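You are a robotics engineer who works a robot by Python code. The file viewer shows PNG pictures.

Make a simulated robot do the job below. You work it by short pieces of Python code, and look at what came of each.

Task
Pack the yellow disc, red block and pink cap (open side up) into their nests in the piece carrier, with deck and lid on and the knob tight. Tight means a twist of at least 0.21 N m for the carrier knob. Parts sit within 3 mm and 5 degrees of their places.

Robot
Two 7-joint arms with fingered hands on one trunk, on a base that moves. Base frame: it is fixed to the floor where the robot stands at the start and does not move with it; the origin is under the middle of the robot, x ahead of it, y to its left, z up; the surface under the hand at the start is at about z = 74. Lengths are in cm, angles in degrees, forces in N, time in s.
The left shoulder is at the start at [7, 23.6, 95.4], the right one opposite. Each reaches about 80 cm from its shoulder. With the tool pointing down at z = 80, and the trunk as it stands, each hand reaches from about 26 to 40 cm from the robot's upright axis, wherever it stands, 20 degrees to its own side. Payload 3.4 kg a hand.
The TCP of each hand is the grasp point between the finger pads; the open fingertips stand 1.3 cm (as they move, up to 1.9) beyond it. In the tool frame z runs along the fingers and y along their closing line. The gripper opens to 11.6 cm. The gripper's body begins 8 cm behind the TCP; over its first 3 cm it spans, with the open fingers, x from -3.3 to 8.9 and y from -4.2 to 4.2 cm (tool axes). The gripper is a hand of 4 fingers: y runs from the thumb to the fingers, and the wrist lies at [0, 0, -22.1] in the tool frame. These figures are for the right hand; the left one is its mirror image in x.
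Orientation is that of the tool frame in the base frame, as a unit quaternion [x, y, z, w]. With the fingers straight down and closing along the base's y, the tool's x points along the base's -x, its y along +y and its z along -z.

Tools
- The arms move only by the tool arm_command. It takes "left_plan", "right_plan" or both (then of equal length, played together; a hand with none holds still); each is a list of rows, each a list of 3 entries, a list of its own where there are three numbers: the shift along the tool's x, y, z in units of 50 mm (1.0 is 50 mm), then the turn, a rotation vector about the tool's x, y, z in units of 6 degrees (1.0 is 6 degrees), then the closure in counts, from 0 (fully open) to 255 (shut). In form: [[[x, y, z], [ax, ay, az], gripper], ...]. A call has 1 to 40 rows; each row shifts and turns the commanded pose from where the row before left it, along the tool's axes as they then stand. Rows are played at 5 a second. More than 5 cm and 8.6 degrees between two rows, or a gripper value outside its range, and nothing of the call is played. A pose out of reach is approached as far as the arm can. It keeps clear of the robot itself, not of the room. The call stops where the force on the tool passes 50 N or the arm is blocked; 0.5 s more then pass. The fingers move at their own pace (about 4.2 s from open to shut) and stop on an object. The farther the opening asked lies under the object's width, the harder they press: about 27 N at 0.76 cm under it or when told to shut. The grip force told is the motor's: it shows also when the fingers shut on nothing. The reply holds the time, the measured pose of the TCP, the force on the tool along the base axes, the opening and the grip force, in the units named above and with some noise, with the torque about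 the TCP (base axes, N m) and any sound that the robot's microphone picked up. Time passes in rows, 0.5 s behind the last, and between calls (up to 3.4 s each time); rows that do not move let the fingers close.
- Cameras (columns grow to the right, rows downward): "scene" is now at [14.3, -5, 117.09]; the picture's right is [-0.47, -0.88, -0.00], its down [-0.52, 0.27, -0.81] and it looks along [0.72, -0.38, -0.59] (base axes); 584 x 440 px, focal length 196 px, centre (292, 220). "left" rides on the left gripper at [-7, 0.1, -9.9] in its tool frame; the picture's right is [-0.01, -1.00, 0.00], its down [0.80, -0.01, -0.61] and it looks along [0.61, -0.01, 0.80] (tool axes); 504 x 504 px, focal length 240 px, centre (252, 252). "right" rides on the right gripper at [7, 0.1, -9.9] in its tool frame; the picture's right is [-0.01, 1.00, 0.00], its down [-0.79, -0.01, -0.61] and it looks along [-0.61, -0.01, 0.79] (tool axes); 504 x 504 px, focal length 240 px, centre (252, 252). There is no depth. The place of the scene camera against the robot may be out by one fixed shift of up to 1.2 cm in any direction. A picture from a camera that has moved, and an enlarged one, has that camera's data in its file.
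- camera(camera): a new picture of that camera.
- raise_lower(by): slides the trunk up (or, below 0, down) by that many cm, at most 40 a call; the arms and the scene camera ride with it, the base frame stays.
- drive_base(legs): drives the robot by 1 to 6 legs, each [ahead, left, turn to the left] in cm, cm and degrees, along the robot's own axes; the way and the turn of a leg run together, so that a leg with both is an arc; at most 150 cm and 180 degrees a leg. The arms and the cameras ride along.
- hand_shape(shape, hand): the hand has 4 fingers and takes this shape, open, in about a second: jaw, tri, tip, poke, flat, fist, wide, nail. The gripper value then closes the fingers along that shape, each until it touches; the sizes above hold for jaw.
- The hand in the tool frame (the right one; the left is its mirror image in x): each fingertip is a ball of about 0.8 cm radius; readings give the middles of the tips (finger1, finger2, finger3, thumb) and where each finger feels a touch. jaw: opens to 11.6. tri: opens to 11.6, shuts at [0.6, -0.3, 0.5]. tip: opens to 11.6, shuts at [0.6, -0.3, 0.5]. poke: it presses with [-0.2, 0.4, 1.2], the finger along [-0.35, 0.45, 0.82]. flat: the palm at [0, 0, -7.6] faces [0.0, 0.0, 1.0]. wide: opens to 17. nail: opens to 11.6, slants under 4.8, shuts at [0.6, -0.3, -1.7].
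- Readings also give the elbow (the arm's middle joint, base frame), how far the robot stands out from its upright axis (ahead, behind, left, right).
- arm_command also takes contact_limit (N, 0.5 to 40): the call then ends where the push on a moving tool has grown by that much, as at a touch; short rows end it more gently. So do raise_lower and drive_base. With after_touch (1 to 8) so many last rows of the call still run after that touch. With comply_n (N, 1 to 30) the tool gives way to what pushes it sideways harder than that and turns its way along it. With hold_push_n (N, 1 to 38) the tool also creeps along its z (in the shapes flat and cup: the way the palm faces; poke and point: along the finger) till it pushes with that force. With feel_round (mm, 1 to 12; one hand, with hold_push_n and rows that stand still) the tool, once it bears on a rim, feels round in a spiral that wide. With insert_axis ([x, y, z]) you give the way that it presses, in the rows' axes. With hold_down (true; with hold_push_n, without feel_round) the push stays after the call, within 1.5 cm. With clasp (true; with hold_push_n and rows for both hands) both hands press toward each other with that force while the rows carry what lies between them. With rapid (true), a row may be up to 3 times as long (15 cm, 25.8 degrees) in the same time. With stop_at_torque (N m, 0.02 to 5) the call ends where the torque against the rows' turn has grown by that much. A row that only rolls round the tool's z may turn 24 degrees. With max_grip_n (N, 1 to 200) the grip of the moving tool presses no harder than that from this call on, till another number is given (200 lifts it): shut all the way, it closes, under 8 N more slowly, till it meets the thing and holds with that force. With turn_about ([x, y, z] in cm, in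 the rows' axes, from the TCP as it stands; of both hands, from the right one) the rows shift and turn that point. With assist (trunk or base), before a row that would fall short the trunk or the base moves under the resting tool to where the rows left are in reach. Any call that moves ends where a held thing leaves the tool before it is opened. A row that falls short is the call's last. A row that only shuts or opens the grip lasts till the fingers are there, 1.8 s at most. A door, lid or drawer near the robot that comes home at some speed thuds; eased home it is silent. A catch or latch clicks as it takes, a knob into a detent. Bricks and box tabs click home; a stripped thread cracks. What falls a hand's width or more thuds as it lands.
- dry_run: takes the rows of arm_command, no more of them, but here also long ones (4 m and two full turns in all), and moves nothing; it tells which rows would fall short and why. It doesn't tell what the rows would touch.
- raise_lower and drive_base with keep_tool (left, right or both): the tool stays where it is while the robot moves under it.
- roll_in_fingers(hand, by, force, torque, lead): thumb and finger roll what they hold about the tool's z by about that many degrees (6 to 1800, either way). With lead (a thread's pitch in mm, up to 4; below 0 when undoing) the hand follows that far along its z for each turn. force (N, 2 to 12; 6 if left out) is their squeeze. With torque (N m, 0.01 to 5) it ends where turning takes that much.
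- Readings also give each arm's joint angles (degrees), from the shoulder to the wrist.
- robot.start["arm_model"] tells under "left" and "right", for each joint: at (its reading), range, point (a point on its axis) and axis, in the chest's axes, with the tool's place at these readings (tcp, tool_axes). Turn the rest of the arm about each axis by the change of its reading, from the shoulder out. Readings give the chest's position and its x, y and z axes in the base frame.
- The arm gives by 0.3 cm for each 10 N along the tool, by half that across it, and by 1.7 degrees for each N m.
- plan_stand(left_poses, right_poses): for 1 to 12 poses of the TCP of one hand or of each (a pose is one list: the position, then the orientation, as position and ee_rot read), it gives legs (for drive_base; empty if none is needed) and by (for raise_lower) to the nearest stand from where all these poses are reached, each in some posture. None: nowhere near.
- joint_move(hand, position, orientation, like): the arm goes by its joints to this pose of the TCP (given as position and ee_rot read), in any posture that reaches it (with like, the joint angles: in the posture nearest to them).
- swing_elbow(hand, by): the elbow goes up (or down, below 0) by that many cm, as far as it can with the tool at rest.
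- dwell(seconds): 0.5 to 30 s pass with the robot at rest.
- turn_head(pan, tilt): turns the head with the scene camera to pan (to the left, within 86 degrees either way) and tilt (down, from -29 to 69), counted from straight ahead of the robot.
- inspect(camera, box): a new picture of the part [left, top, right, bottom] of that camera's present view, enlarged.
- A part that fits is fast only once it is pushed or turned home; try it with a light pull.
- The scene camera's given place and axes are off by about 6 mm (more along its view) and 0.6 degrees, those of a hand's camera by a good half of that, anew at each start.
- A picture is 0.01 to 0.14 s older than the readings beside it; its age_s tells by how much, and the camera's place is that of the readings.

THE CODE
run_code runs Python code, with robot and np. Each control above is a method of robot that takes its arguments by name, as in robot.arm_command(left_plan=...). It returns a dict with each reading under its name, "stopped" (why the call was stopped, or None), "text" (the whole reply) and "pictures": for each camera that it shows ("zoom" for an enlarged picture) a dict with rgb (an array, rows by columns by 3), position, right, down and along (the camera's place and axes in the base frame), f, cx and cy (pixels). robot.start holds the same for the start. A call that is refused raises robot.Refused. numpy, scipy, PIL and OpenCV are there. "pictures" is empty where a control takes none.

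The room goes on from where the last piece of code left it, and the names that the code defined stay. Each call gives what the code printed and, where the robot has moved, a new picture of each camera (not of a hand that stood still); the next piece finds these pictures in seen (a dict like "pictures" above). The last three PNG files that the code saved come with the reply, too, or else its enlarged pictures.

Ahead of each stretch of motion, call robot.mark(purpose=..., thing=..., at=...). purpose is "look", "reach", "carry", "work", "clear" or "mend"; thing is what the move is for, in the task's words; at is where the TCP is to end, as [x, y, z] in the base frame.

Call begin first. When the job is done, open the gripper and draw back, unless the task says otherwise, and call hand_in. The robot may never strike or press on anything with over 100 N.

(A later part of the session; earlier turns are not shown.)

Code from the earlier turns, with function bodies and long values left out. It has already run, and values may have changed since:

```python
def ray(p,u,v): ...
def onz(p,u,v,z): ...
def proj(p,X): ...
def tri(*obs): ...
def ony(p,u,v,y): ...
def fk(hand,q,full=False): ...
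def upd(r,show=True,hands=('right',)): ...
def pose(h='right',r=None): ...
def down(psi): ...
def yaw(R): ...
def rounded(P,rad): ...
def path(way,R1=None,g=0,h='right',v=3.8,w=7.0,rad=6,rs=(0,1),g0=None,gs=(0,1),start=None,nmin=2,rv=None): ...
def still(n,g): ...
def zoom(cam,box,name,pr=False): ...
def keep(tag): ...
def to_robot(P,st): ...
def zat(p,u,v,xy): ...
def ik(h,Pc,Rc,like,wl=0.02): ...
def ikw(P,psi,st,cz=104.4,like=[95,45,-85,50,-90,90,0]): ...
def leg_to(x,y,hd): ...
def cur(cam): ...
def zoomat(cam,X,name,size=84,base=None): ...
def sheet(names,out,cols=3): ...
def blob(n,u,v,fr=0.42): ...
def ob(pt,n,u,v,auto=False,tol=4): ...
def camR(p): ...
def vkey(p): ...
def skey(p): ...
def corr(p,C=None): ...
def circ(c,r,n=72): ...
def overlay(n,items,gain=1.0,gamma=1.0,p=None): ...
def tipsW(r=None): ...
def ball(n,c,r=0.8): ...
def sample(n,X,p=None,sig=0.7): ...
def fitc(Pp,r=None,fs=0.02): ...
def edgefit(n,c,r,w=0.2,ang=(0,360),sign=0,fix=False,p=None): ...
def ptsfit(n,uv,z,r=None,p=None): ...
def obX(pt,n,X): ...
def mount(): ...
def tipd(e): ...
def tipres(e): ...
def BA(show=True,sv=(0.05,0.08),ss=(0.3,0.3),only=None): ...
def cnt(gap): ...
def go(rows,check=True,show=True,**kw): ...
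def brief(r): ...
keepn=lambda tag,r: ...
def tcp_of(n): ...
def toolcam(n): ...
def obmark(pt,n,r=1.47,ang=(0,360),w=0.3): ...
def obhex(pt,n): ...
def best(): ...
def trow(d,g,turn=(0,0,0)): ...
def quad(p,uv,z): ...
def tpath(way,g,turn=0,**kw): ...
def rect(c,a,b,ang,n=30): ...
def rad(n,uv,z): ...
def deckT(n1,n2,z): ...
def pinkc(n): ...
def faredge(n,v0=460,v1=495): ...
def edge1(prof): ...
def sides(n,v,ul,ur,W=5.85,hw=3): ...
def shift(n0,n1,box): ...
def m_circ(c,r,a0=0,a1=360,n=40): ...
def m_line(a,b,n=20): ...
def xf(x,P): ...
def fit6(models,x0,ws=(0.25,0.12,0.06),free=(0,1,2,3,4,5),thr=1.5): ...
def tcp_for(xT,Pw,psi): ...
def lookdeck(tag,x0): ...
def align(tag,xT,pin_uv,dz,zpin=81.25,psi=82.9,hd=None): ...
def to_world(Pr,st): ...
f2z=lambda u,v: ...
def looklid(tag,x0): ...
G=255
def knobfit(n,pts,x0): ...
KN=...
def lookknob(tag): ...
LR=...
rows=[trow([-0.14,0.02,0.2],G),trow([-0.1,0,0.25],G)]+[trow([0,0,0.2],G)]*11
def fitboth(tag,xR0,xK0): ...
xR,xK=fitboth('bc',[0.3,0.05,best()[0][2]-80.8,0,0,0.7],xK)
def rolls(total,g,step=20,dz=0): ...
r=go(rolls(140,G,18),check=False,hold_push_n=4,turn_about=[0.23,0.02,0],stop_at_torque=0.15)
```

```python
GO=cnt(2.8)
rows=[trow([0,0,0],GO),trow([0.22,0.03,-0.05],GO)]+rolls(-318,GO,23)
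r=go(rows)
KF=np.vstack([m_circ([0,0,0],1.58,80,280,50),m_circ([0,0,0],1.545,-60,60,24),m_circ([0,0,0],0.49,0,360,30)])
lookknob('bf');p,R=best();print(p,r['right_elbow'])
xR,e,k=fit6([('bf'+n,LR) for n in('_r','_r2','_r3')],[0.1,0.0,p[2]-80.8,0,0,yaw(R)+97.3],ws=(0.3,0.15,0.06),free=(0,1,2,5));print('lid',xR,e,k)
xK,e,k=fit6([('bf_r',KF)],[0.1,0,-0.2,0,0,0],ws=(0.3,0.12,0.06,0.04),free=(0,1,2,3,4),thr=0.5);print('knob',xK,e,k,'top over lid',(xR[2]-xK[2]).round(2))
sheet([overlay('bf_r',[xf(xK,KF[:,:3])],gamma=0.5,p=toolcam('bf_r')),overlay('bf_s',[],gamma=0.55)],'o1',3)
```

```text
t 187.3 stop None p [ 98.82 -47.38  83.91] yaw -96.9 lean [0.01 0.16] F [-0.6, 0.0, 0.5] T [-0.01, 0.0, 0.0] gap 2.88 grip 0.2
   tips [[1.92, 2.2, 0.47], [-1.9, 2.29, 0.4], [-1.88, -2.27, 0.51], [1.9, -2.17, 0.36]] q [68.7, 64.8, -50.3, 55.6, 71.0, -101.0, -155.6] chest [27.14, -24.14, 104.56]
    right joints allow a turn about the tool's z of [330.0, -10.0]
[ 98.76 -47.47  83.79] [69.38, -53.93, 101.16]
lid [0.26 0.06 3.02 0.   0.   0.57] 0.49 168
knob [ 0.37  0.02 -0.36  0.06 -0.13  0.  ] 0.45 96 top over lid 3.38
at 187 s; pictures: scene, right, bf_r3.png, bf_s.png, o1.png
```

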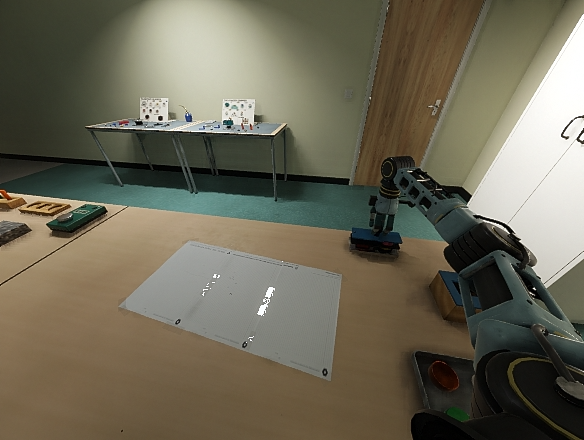

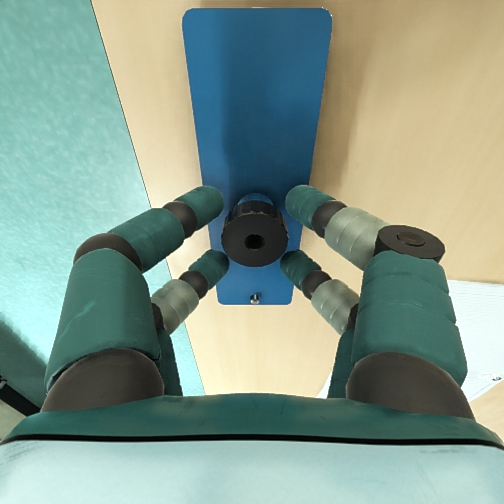

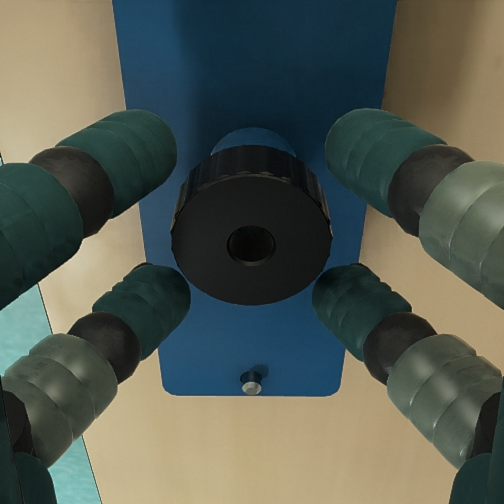

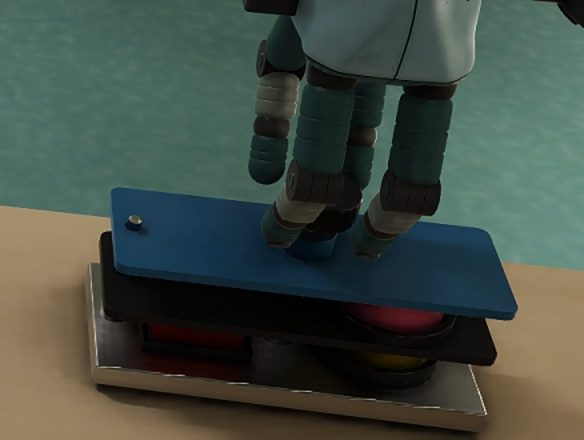

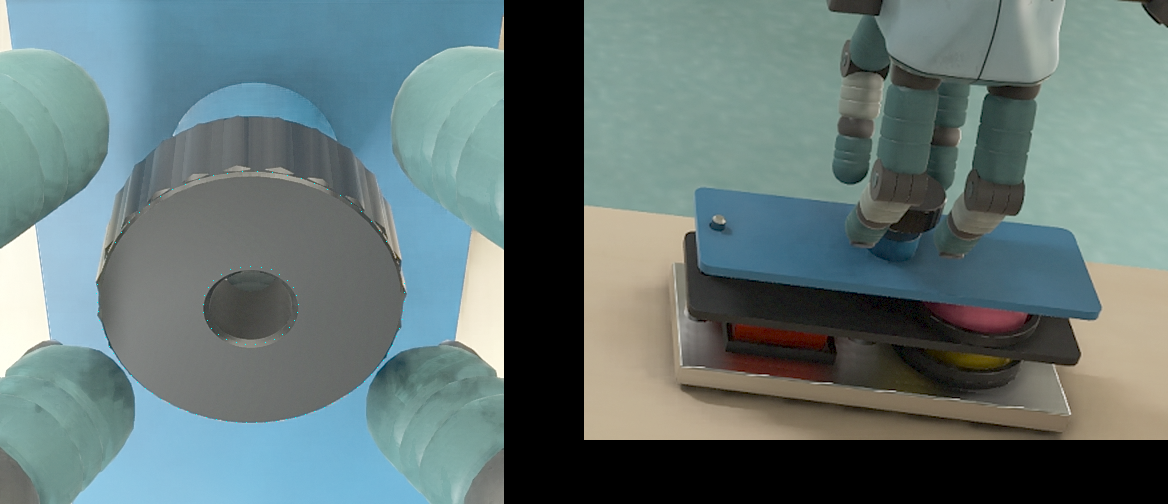

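```python
r=go([trow([0.2,0.02,-0.12],cnt(1.6)),trow([0,0,0],255),trow([0,0,0],255)],max_grip_n=12)
zoom('right',[200,175,310,285],'bg0_r')
r=go(rolls(316,255,22),check=False,hold_push_n=3,stop_at_torque=0.14)
lookknob('bg');print(best()[0],r['right_elbow'])
sheet([overlay('bg0_r',[],gamma=0.5),overlay('bg_r',[],gamma=0.5),overlay('bg_s',[],gamma=0.6)],'o1',3)
```

```text
t 189.7 stop None p [ 98.69 -47.69  83.96] yaw -96.9 lean [-0.08  0.09] F [-0.9, 0.3, 0.3] T [-0.02, 0.02, 0.01] gap 0.85 grip 10.7
   tips [[1.86, 0.77, 0.32], [-1.92, 0.84, 0.32], [-1.91, -1.22, 0.36], [1.91, -1.03, 0.35]] q [68.5, 65.2, -50.2, 56.0, 71.3, -101.1, -155.6] chest [27.14, -24.15, 104.56]
    right_mean force [-1.42, -0.05, 0.14]
    right_touch [[1.49, 0.56, 0.41], [-1.46, 0.6, 0.41], [-1.4, -0.89, 0.47], [1.36, -0.72, 0.31]]
    right joints allow a turn about the tool's z of [330.0, -10.0]
t 193.8 stop None p [ 98.61 -47.69  83.62] yaw -53.1 lean [ 0.15 -0.2 ] F [-1.7, -3.4, 1.5] T [-0.01, 0.05, 0.02] gap 0.81 grip 12.1
   tips [[1.86, 0.77, 0.32], [-1.93, 0.89, 0.27], [-1.92, -1.1, 0.44], [1.91, -1.03, 0.35]] q [54.3, 53.9, -14.6, 55.9, 44.9, -110.9, 153.9] chest [27.09, -24.17, 104.56]
    right_touch [[1.39, 0.55, 0.42], [-1.38, 0.55, 0.3], [-1.38, -0.97, 0.42], [1.48, -0.67, 0.31]]
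    right joints allow a turn about the tool's z of [20.0, -330.0]
[ 98.7  -47.63  83.64] [69.73, -51.19, 96.97]
at 194 s; pictures: scene, right, bg_r3.png, bg_s.png, o1.png
```

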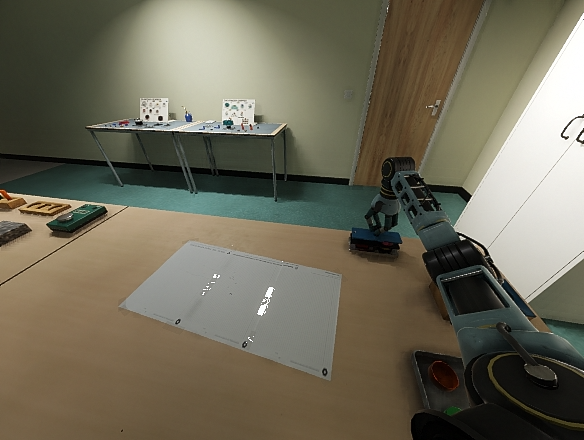

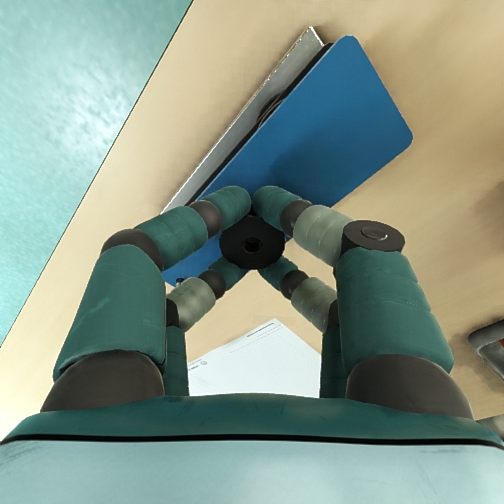

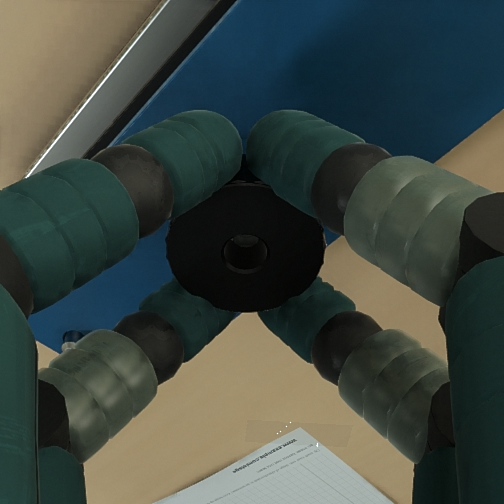

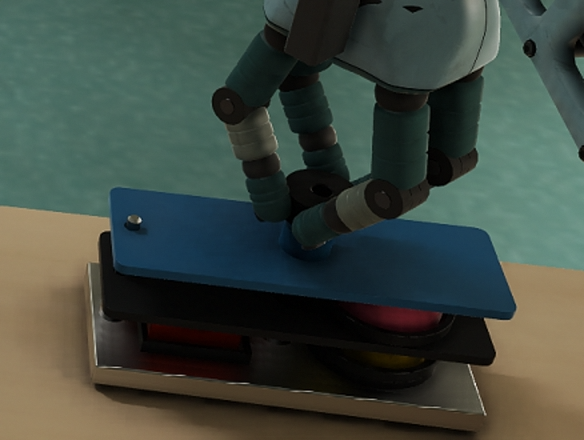

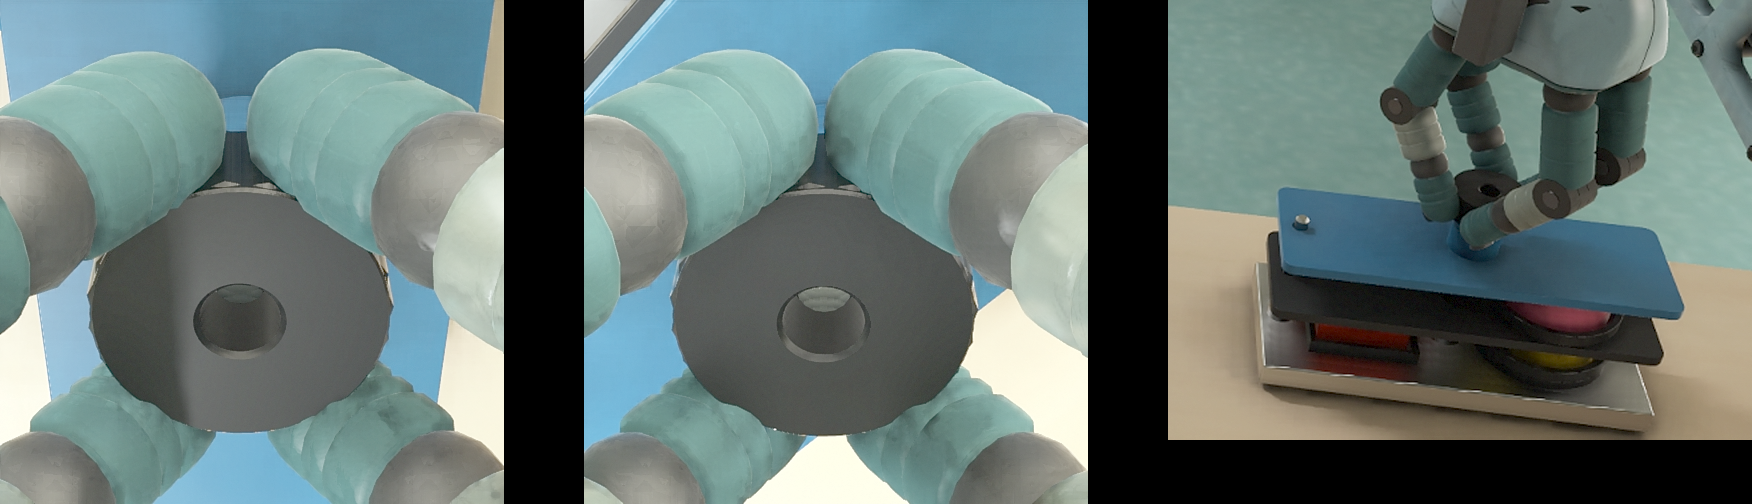

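```python
try: print(robot.dry_run(right_plan=rolls(-100,255,22,dz=0.03))['text'][:80]);LEAD=True
except robot.Refused as ex: print('refused',ex);LEAD=False
def regrip(back=316,adj=(0,0,0),grip=12):
    p,R=best()
    r=go([trow([0,0,0],GO)]+([trow(R.inv().apply(adj),GO)] if np.any(adj) else [])+rolls(-back,GO,23)+still(2,255),max_grip_n=grip)
    return r
def stroke(tag,ang=316,tq=0.14):
    zoom('right',[200,175,310,285],tag+'0_r')
    if LEAD: r=go(rolls(ang,255,22,dz=0.125*ang/360),stop_at_torque=tq)
    else: r=go(rolls(ang,255,22),stop_at_torque=tq)
    lookknob(tag);print(best()[0],r['right_elbow'])
    sheet([overlay(tag+'0_r',[],gamma=0.5),overlay(tag+'_r',[],gamma=0.5),overlay(tag+'_s',[],gamma=0.6)],'o1',3);return r
r=regrip(adj=(-0.06,-0.06,0.08))
r=stroke('bh')
```

```text
every row is in reach
right fingertips at the last pose, as now bent (base frame
t 200.1 stop None p [ 98.61 -47.58  83.68] yaw -97.1 lean [-0.25 -0.07] F [-2.1, -1.0, -0.1] T [0.06, 0.01, 0.01] gap 0.9 grip 8.6
   tips [[1.93, 0.77, 0.45], [-1.81, 1.09, 0.42], [-1.94, -1.28, 0.43], [1.95, -0.93, 0.34]] q [65.2, 63.8, -44.4, 55.7, 67.7, -102.5, -156.0] chest [27.13, -24.17, 104.6]
    right_mean force [-1.47, -0.22, 0.32]
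    right_touch [[1.38, 0.58, 0.46], [-1.32, 0.7, 0.55], [-1.42, -0.98, 0.34], [1.37, -0.75, 0.36]]
    right joints allow a turn about the tool's z of [340.0, -10.0]
t 204.2 stop None p [ 98.62 -47.63  83.59] yaw -52.9 lean [0.05 0.1 ] F [1.1, -1.7, 0.2] T [0.04, 0.0, 0.02] gap 0.81 grip 11.9
   tips [[1.91, 0.67, 0.35], [-1.87, 1.01, 0.45], [-1.87, -1.17, 0.37], [1.95, -0.93, 0.34]] q [53.7, 54.0, -14.0, 56.2, 45.1, -110.9, 153.7] chest [27.29, -24.13, 104.33]
    right_touch [[1.39, 0.44, 0.36], [-1.38, 0.75, 0.44], [-1.33, -0.88, 0.37], [1.41, -0.56, 0.25]]
    right joints allow a turn about the tool's z of [20.0, -330.0]
[ 98.72 -47.64  83.5 ] [69.55, -51.18, 96.66]
at 204 s; pictures: scene, bh_r3.png, bh_s.png, o1.png
```

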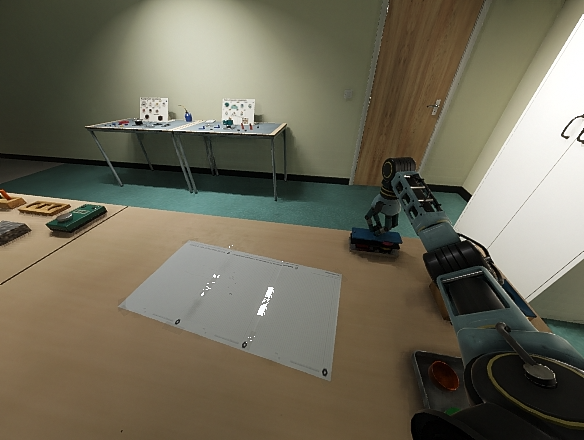

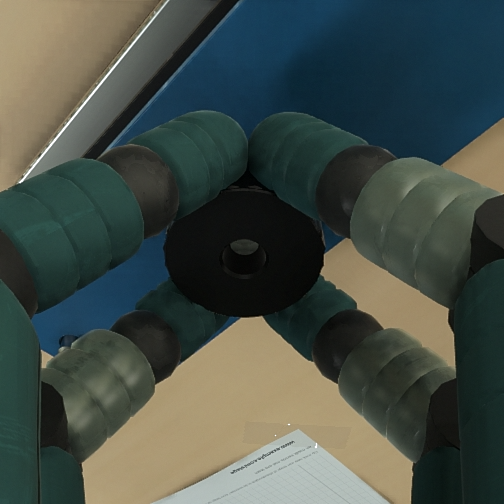

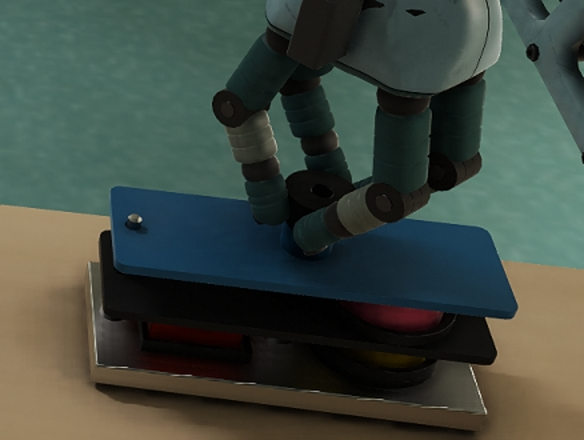

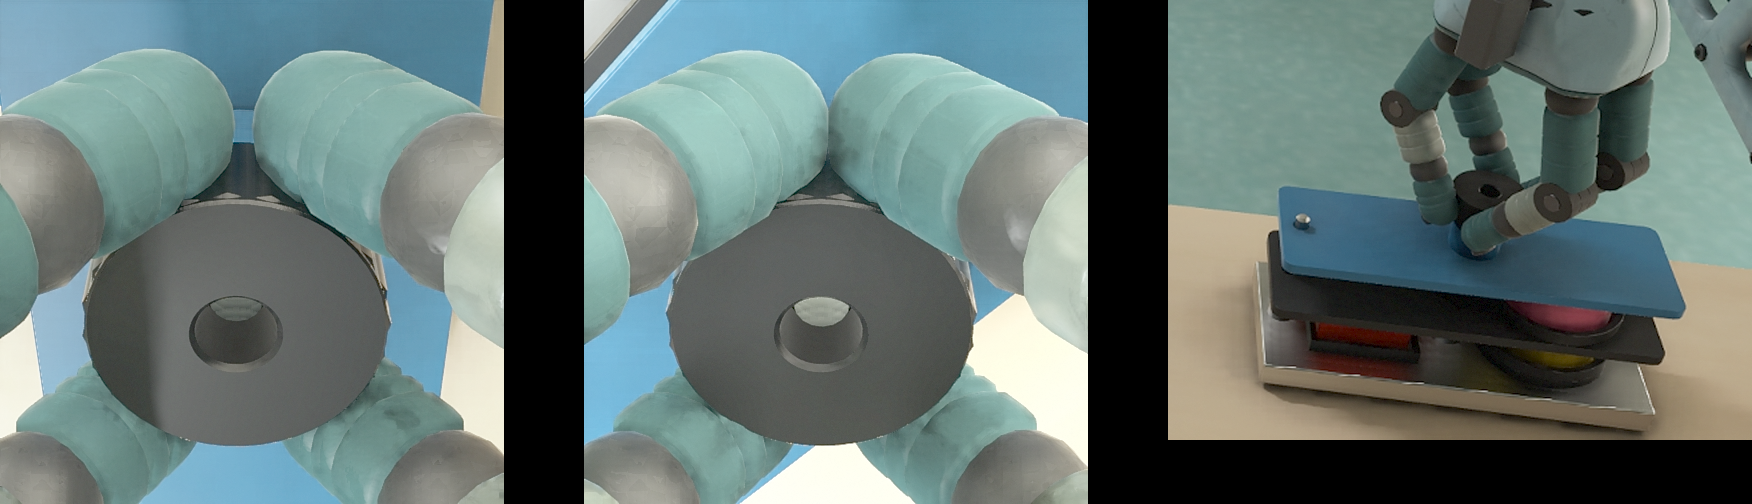

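```python
def stroke(tag,ang=316,tq=0.13,step=17):
    zoom('right',[200,175,310,285],tag+'0_r')
    r=go(rolls(ang,255,step,dz=0.125*ang/360),stop_at_torque=tq)
    lookknob(tag);print(best()[0],r['right_elbow'])
    sheet([overlay(tag+'0_r',[],gamma=0.5),overlay(tag+'_r',[],gamma=0.5),overlay(tag+'_s',[],gamma=0.6)],'o1',3);return r
r=regrip(adj=(-0.04,0.0,0.15))
r=stroke('bi')
```

```text
t 211.1 stop None p [ 98.67 -47.6   83.63] yaw -96.8 lean [-0.23  0.26] F [-0.5, -0.3, -0.5] T [0.02, -0.06, 0.05] gap 0.58 grip 10.2
   tips [[1.89, 0.72, 0.42], [-1.87, 1.01, 0.45], [-1.87, -1.17, 0.37], [1.92, -0.85, 0.44]] q [64.5, 63.7, -43.1, 55.7, 67.3, -102.6, -156.6] chest [27.24, -24.1, 104.35]
    right_mean force [-0.66, 0.04, 0.04]
    right_touch [[1.45, 0.53, 0.47], [-1.33, 0.67, 0.35], [-1.33, -0.98, 0.47], [1.34, -0.61, 0.37]]
    right joints allow a turn about the tool's z of [340.0, -10.0]
t 215.9 stop None p [ 98.67 -47.77  83.46] yaw -53.2 lean [-0.15  0.21] F [2.4, -3.5, -0.4] T [0.0, 0.01, 0.02] gap 0.53 grip 12.1
   tips [[1.91, 0.56, 0.34], [-1.88, 0.98, 0.47], [-1.87, -1.17, 0.37], [2.01, -0.71, 0.3]] q [54.1, 54.4, -15.2, 55.8, 46.1, -110.5, 154.1] chest [27.2, -24.08, 104.49]
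    right_touch [[1.49, 0.21, 0.35], [-1.38, 0.65, 0.33], [-1.4, -1.02, 0.3], [1.52, -0.49, 0.23]]
    right joints allow a turn about the tool's z of [20.0, -330.0]
[ 98.66 -47.66  83.43] [69.78, -51.33, 97.16]
at 216 s; pictures: scene, bi_r3.png, bi_s.png, o1.png
```

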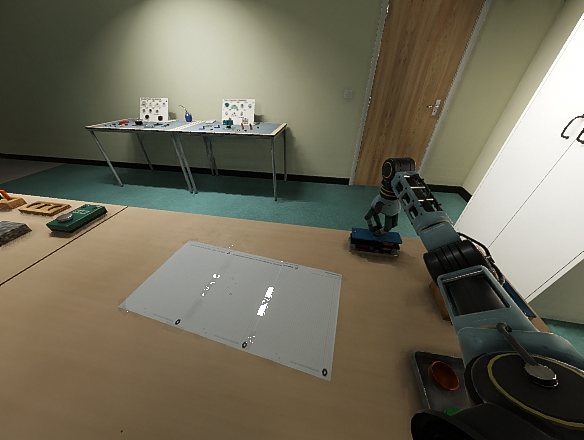

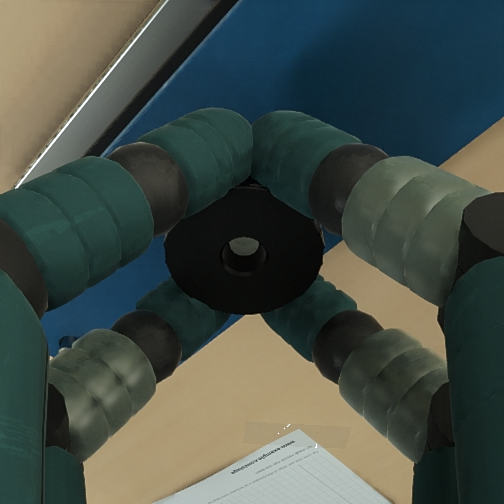

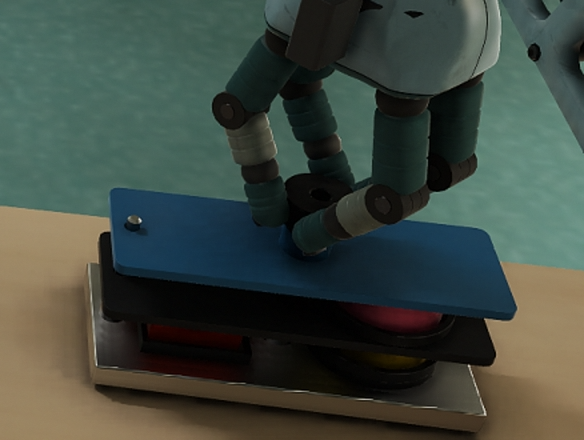

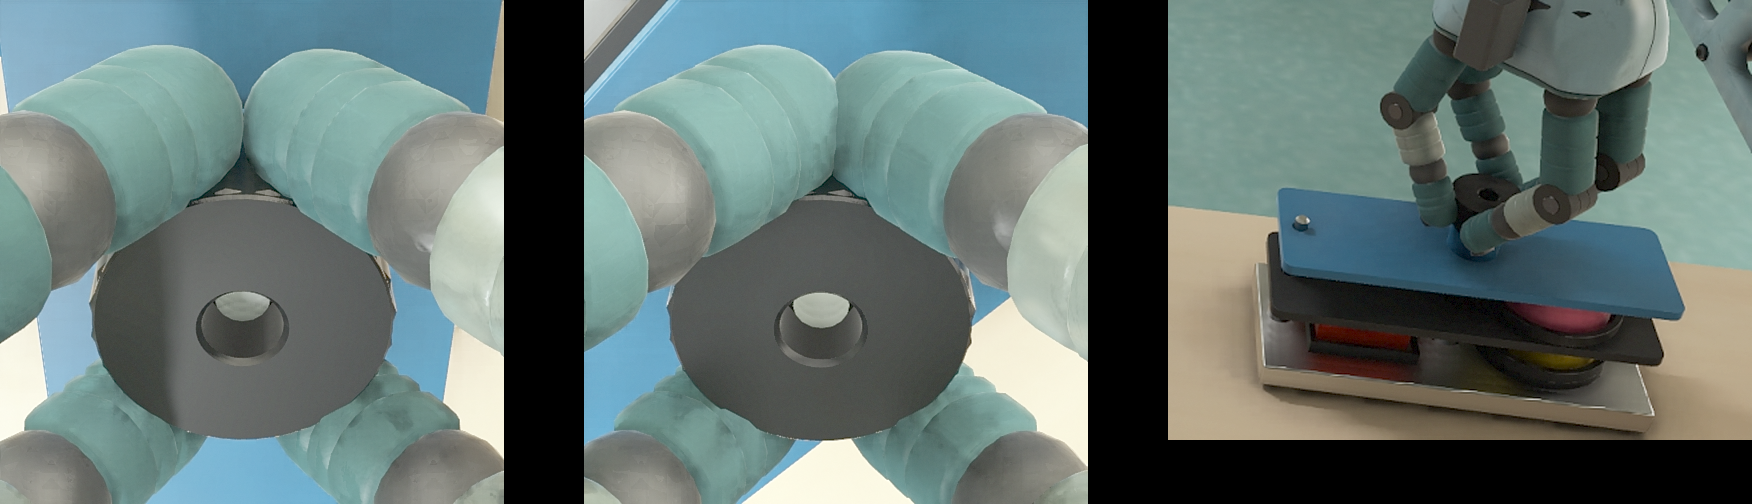

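```python
r=regrip(adj=(0.0,0.05,0.08))
r=stroke('bj')
```

```text
t 222.1 stop None p [ 98.6  -47.47  83.43] yaw -97.1 lean [-0.15  0.17] F [0.2, -0.1, 0.1] T [0.03, -0.02, -0.06] gap 1.07 grip 8.0
   tips [[1.93, 0.92, 0.4], [-1.92, 0.96, 0.29], [-1.87, -1.17, 0.37], [1.93, -1.17, 0.31]] q [63.6, 63.4, -41.8, 56.1, 66.6, -103.0, -156.3] chest [27.17, -24.04, 104.45]
    right_mean force [-0.19, -0.14, 0.07]
    right_touch [[1.38, 0.49, 0.42], [-1.27, 0.69, 0.3], [-1.42, -0.91, 0.39], [1.27, -1.06, 0.3]]
    right joints allow a turn about the tool's z of [340.0, -10.0]
t 227.0 stop None p [ 98.72 -47.65  83.47] yaw -53.2 lean [-0.26  0.26] F [1.1, -2.4, 0.1] T [-0.04, -0.04, 0.03] gap 0.97 grip 11.9
   tips [[1.88, 0.83, 0.35], [-1.92, 0.68, 0.37], [-1.91, -1.02, 0.38], [1.88, -0.96, 0.33]] q [53.6, 54.0, -14.3, 56.0, 45.4, -110.7, 154.1] chest [27.18, -24.08, 104.5]
    right_touch [[1.35, 0.46, 0.26], [-1.45, 0.64, 0.34], [-1.42, -0.79, 0.45], [1.46, -0.83, 0.3]]
    right joints allow a turn about the tool's z of [20.0, -330.0]
[ 98.66 -47.56  83.4 ] [69.51, -51.36, 96.99]
at 227 s; pictures: scene, right, bj_r3.png, bj_s.png, o1.png
```

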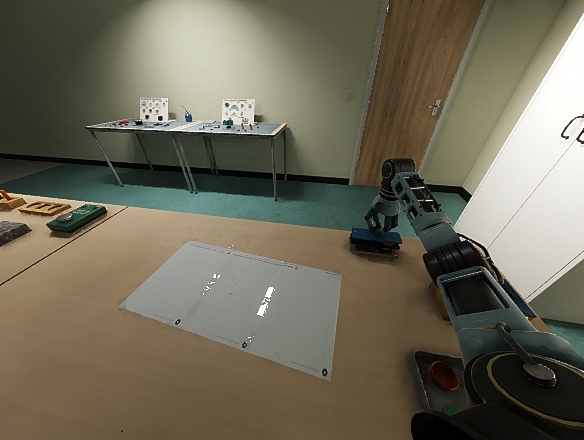

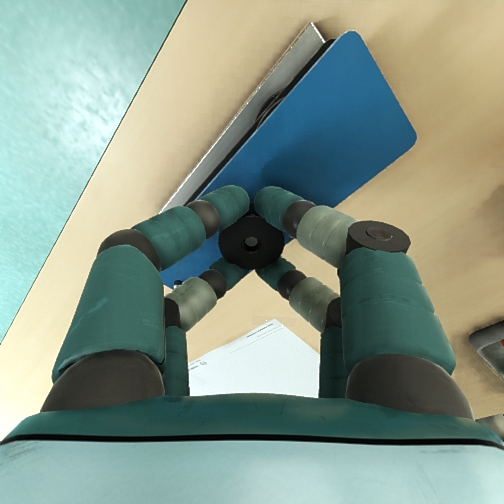

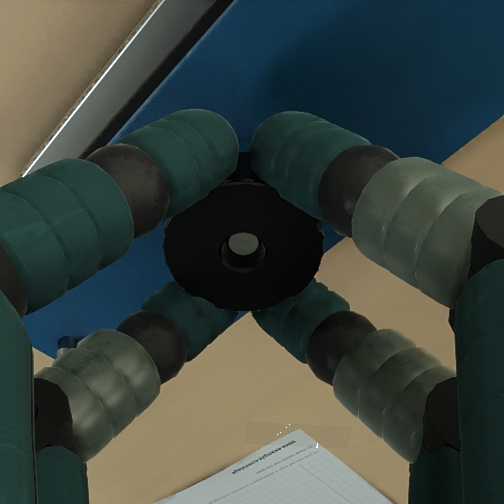

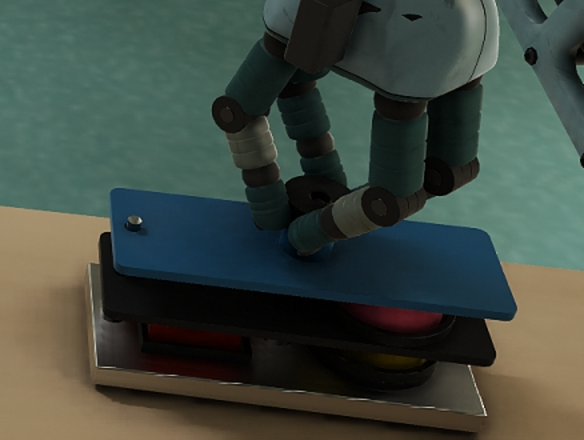

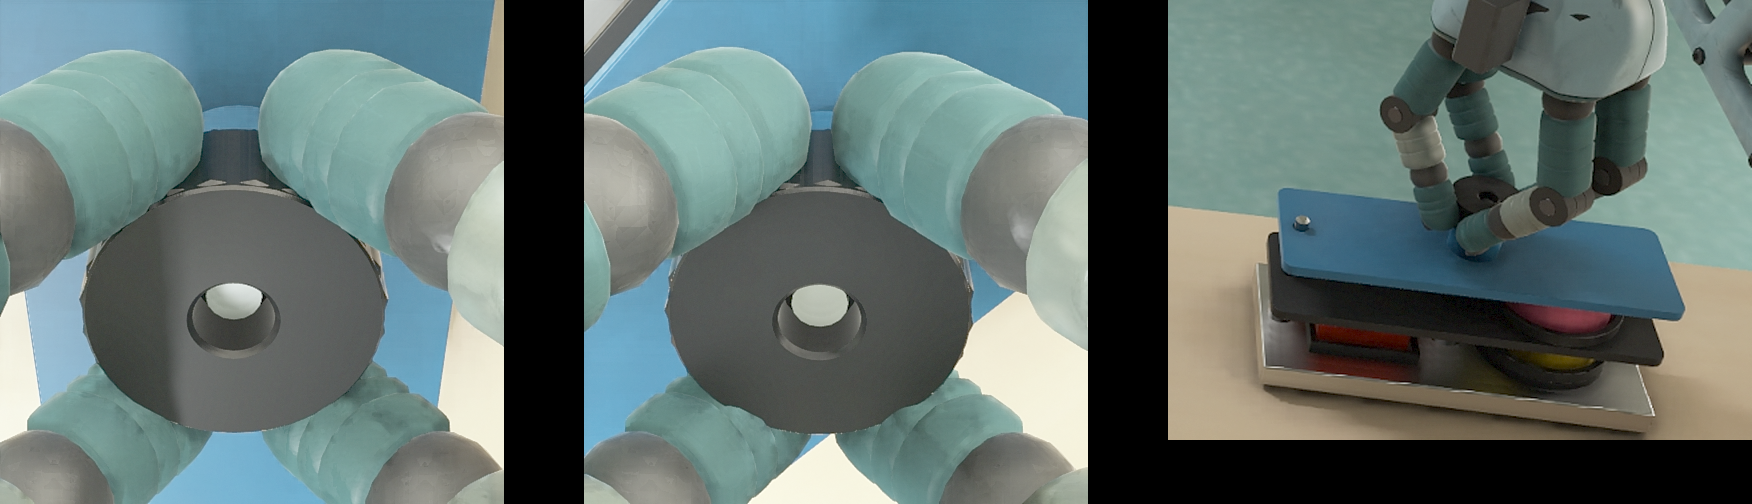

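```python
r=regrip(adj=(0.08,0.0,0.0))
r=stroke('bk',step=14)
```

```text
t 233.9 stop None p [ 98.76 -47.59  83.32] yaw -96.6 lean [0.01 0.16] F [1.5, 0.1, -0.1] T [0.01, 0.03, 0.04] gap 0.81 grip 8.5
   tips [[1.98, 1.04, 0.38], [-1.9, 0.99, 0.38], [-2.0, -1.11, 0.38], [1.98, -1.02, 0.35]] q [64.1, 63.8, -43.2, 56.1, 67.4, -102.2, -156.5] chest [27.22, -24.04, 104.46]
    right_mean force [0.77, 0.33, -0.02]
    right_touch [[1.23, 0.68, 0.42], [-1.36, 0.73, 0.36], [-1.31, -0.75, 0.36], [1.45, -0.66, 0.43]]
    right joints allow a turn about the tool's z of [340.0, -10.0]
t 236.6 stop stopped in row 11 (right hand): the torque grew by the amount asked; the commanded pose is now the measured one p [ 98.75 -47.59  83.27] yaw 148.6 lean [-0.08  0.14] F [1.6, 1.6, 0.8] T [-0.01, -0.05, -0.06] gap 0.68 grip 11.9
   tips [[1.96, 0.76, 0.24], [-1.91, 1.01, 0.31], [-1.96, -0.89, 0.3], [2.01, -0.67, 0.22]] q [60.0, 61.4, -34.3, 56.0, 61.8, -104.6, -42.9] chest [27.23, -24.03, 104.46]
    right_touch [[1.37, 0.77, 0.33], [-1.56, 0.73, 0.33], [-1.33, -0.67, 0.26], [1.39, -0.56, 0.3]]
    right joints allow a turn about the tool's z of [220.0, -130.0]
    stopped in row 11 (right hand) the torque grew by the amount asked; the commanded pose is now the measured one
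[ 98.73 -47.63  83.25] [69.1, -53.02, 99.26]
at 237 s; pictures: scene, right, bk_r3.png, bk_s.png, o1.png
```

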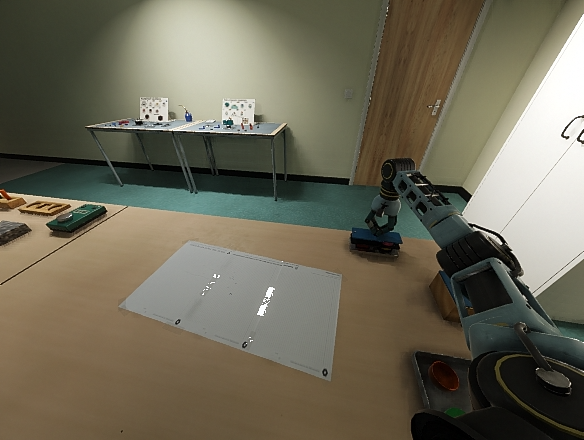

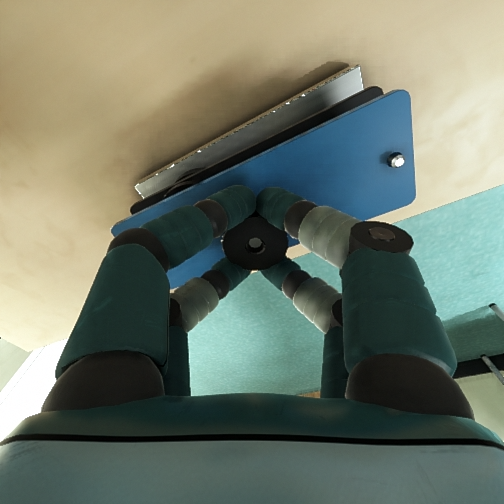

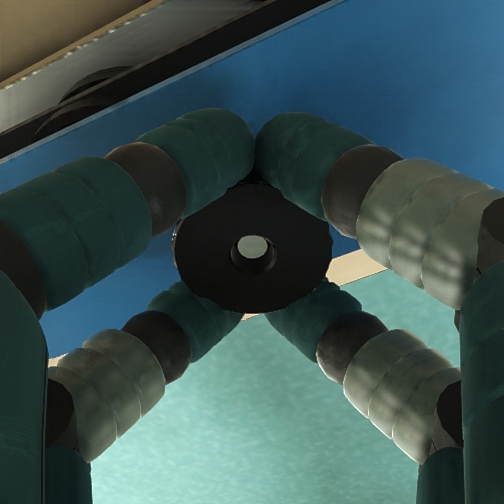

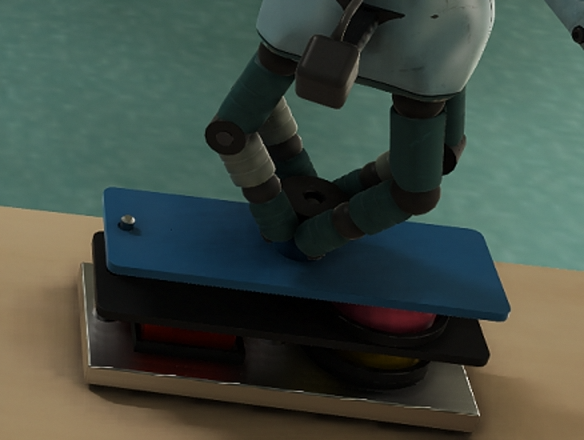

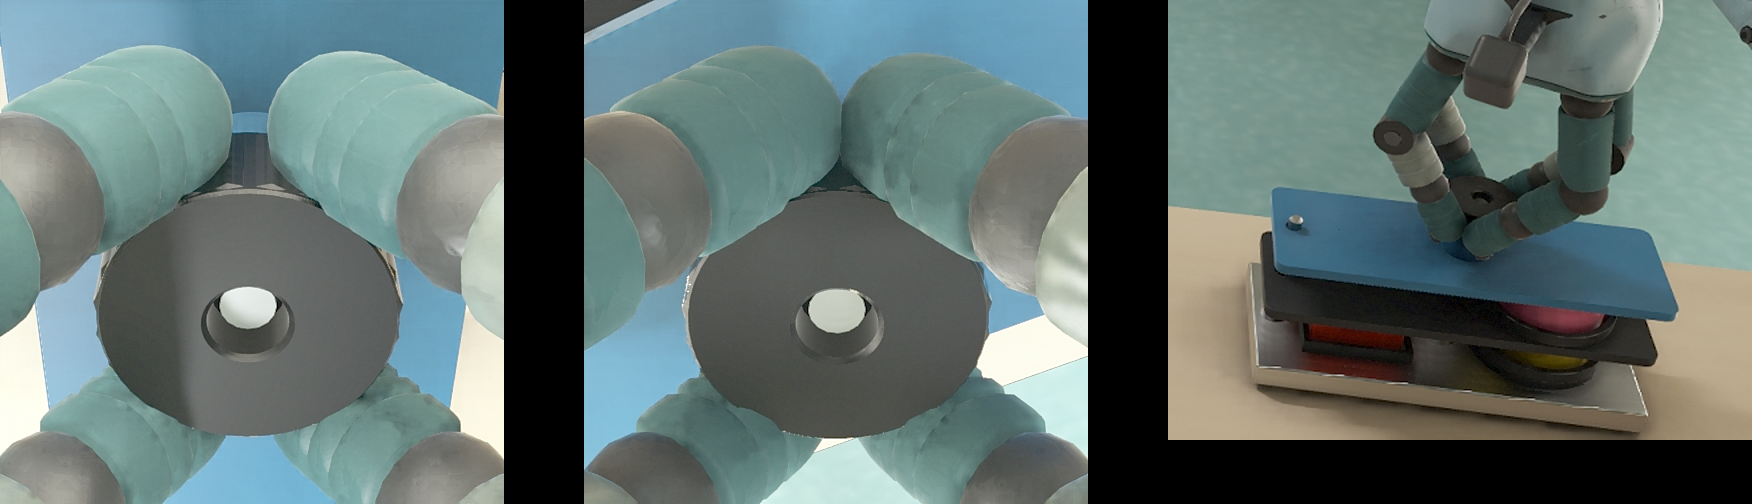

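```python
r=go(still(1,255)+[trow([0,0,0],255,[0,0,2])]*4,max_grip_n=20,stop_at_torque=0.38)
lookknob('bl')
sheet([overlay('bk_r',[],gamma=0.5),overlay('bl_r',[],gamma=0.5),overlay('bl_s',[],gamma=0.6)],'o1',3)
```

```text
t 238.0 stop None p [ 98.87 -47.4   83.3 ] yaw 141.7 lean [ 0.32 -0.11] F [4.8, 1.2, -0.3] T [-0.04, -0.11, 0.28] gap 0.62 grip 20.1
   tips [[1.86, 0.64, 0.2], [-1.9, 0.92, 0.23], [-1.85, -0.77, 0.28], [2.04, -0.21, 0.02]] q [59.3, 61.5, -33.5, 56.9, 61.3, -104.6, -35.7] chest [27.26, -24.11, 104.43]
    right_touch [[1.43, 0.51, 0.15], [-1.42, 0.79, 0.27], [-1.45, -0.59, 0.36], [1.66, -0.09, -0.05]]
    right joints allow a turn about the tool's z of [220.0, -130.0]
at 238 s; pictures: scene, right, bl_r3.png, bl_s.png, o1.png
```

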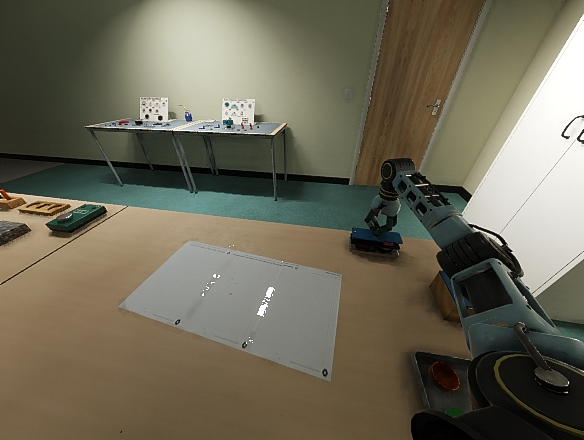

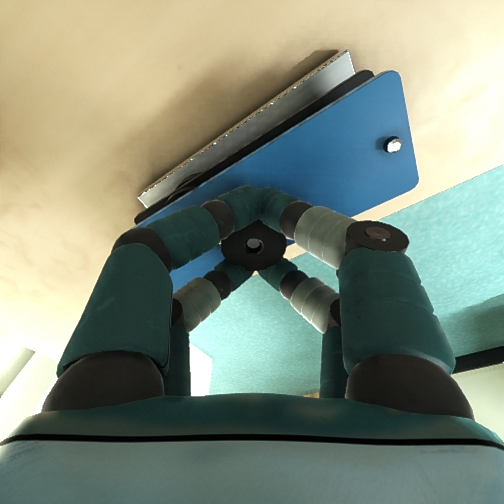

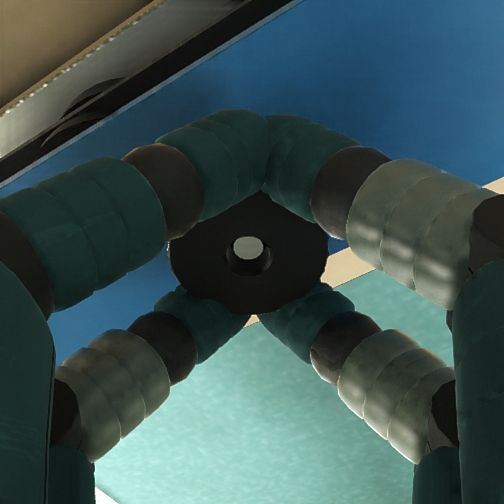

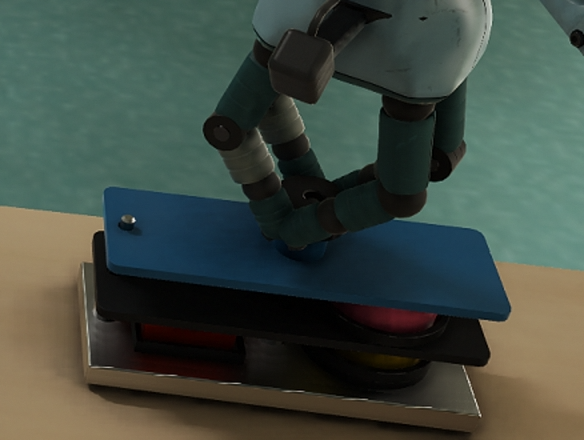

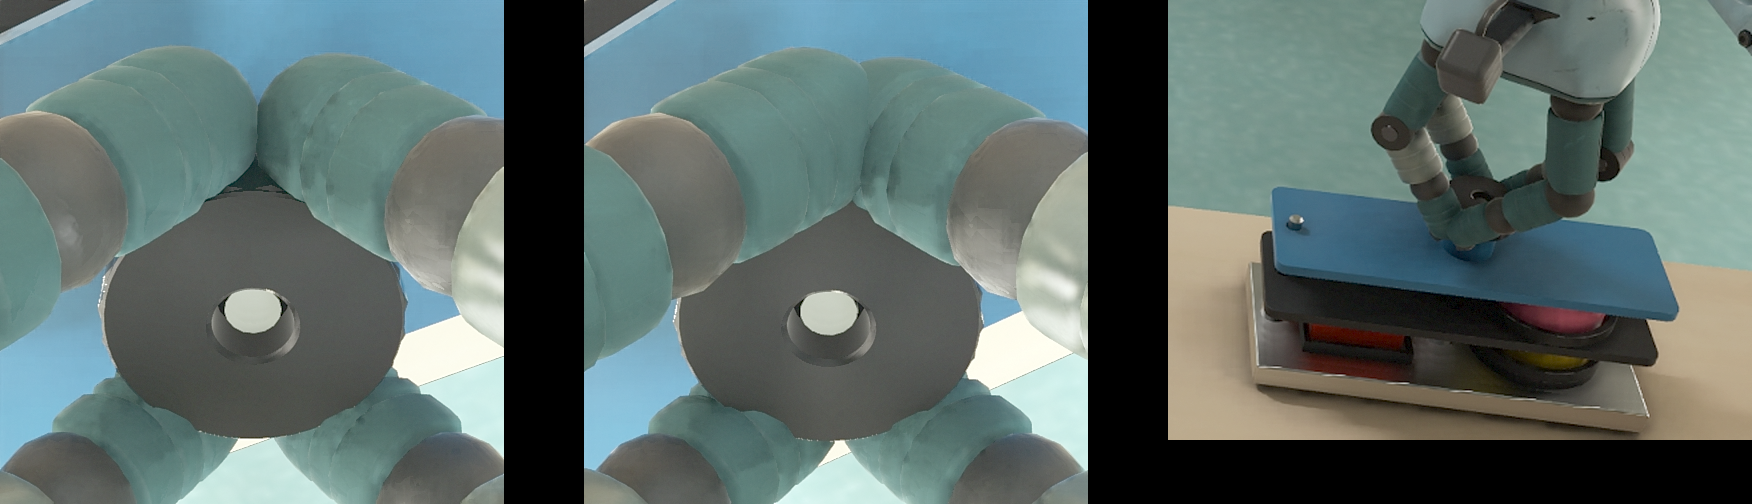

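```python
r=go([trow([0,0,0],255,[0,0,1])]*2+still(3,255))
print(r['text'])
lookknob('bm')
sheet([overlay('bl_r',[],gamma=0.5),overlay('bm_r',[],gamma=0.5),overlay('bm_s',[],gamma=0.6)],'o1',3)
```

```text
t 239.1 stop None p [ 98.87 -47.43  83.29] yaw 139.7 lean [-0.15 -0.07] F [2.0, 0.8, 0.1] T [0.0, -0.1, 0.32] gap 0.59 grip 20.3
   tips [[1.86, 0.64, 0.2], [-1.89, 0.81, 0.27], [-1.85, -0.77, 0.28], [2.06, -0.28, 0.06]] q [59.8, 60.9, -33.5, 55.7, 60.9, -104.9, -34.3] chest [27.22, -24.11, 104.43]
    right_mean force [2.55, 0.91, -0.17]
    right_touch [[1.46, 0.5, 0.24], [-1.39, 0.64, 0.23], [-1.51, -0.6, 0.29], [1.61, -0.06, 0.13]]
    right joints allow a turn about the tool's z of [210.0, -140.0]
time: 239.1
left_position: [38.17, 23.91, 92.07]
left_ee_rot: [-0.641, 0.768, -0.003, -0.001]
left_wrist_force: [-0.6, -0.1, -0.3]
left_mean force: [0.06, 0.06, 0.27]
left_ft_torque: [0.01, 0.03, 0.0]
left_finger_gap: 11.59
left_grasp_force: 0.1
left_shape: jaw
left_fingertips: [[-1.91, 6.59, 0.5], [1.9, 6.63, 0.54], [1.94, -6.57, 0.56], [-1.89, -6.6, 0.5]]
left_joint angles: [117.0, 89.7, -97.2, 126.1, -77.7, 105.4, -3.9]
left_elbow: [8.64, 24.16, 105.57]
right_position: [98.87, -47.43, 83.29]
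right_ee_rot: [0.345, 0.939, -0.001, -0.001]
right_wrist_force: [2.0, 0.8, 0.1]
right_mean force: [2.55, 0.91, -0.17]
right_ft_torque: [0.0, -0.1, 0.32]
right_finger_gap: 0.59
right_grasp_force: 20.3
right_shape: jaw
right_fingertips: [[1.86, 0.64, 0.2], [-1.89, 0.81, 0.27], [-1.85, -0.77, 0.28], [2.06, -0.28, 0.06]]
right_touch: [[1.46, 0.5, 0.24], [-1.39, 0.64, 0.23], [-1.51, -0.6, 0.29], [1.61, -0.06, 0.13]]
right_joint angles: [59.8, 60.9, -33.5, 55.7, 60.9, -104.9, -34.3]
right_elbow: [69.08, -52.75, 99.2]
right joints allow a turn about the tool's z of: [210.0, -140.0]
trunk travel left (down, up): [-55.1, 38.9]
robot x, y, heading: [27.45, -24.3, 31.5]
stands out: [54.7, 26.3, 57.3, 62.0]
chest position: [27.22, -24.11, 104.43]
chest axes: [[0.8516, 0.5243, -0.0029], [-0.5243, 0.8516, 0.0009], [0.003, 0.0008, 1.0]]
head pan, tilt: [-27.9, 35.7]
at 239 s; pictures: scene, bm_r3.png, bm_s.png, o1.png
```

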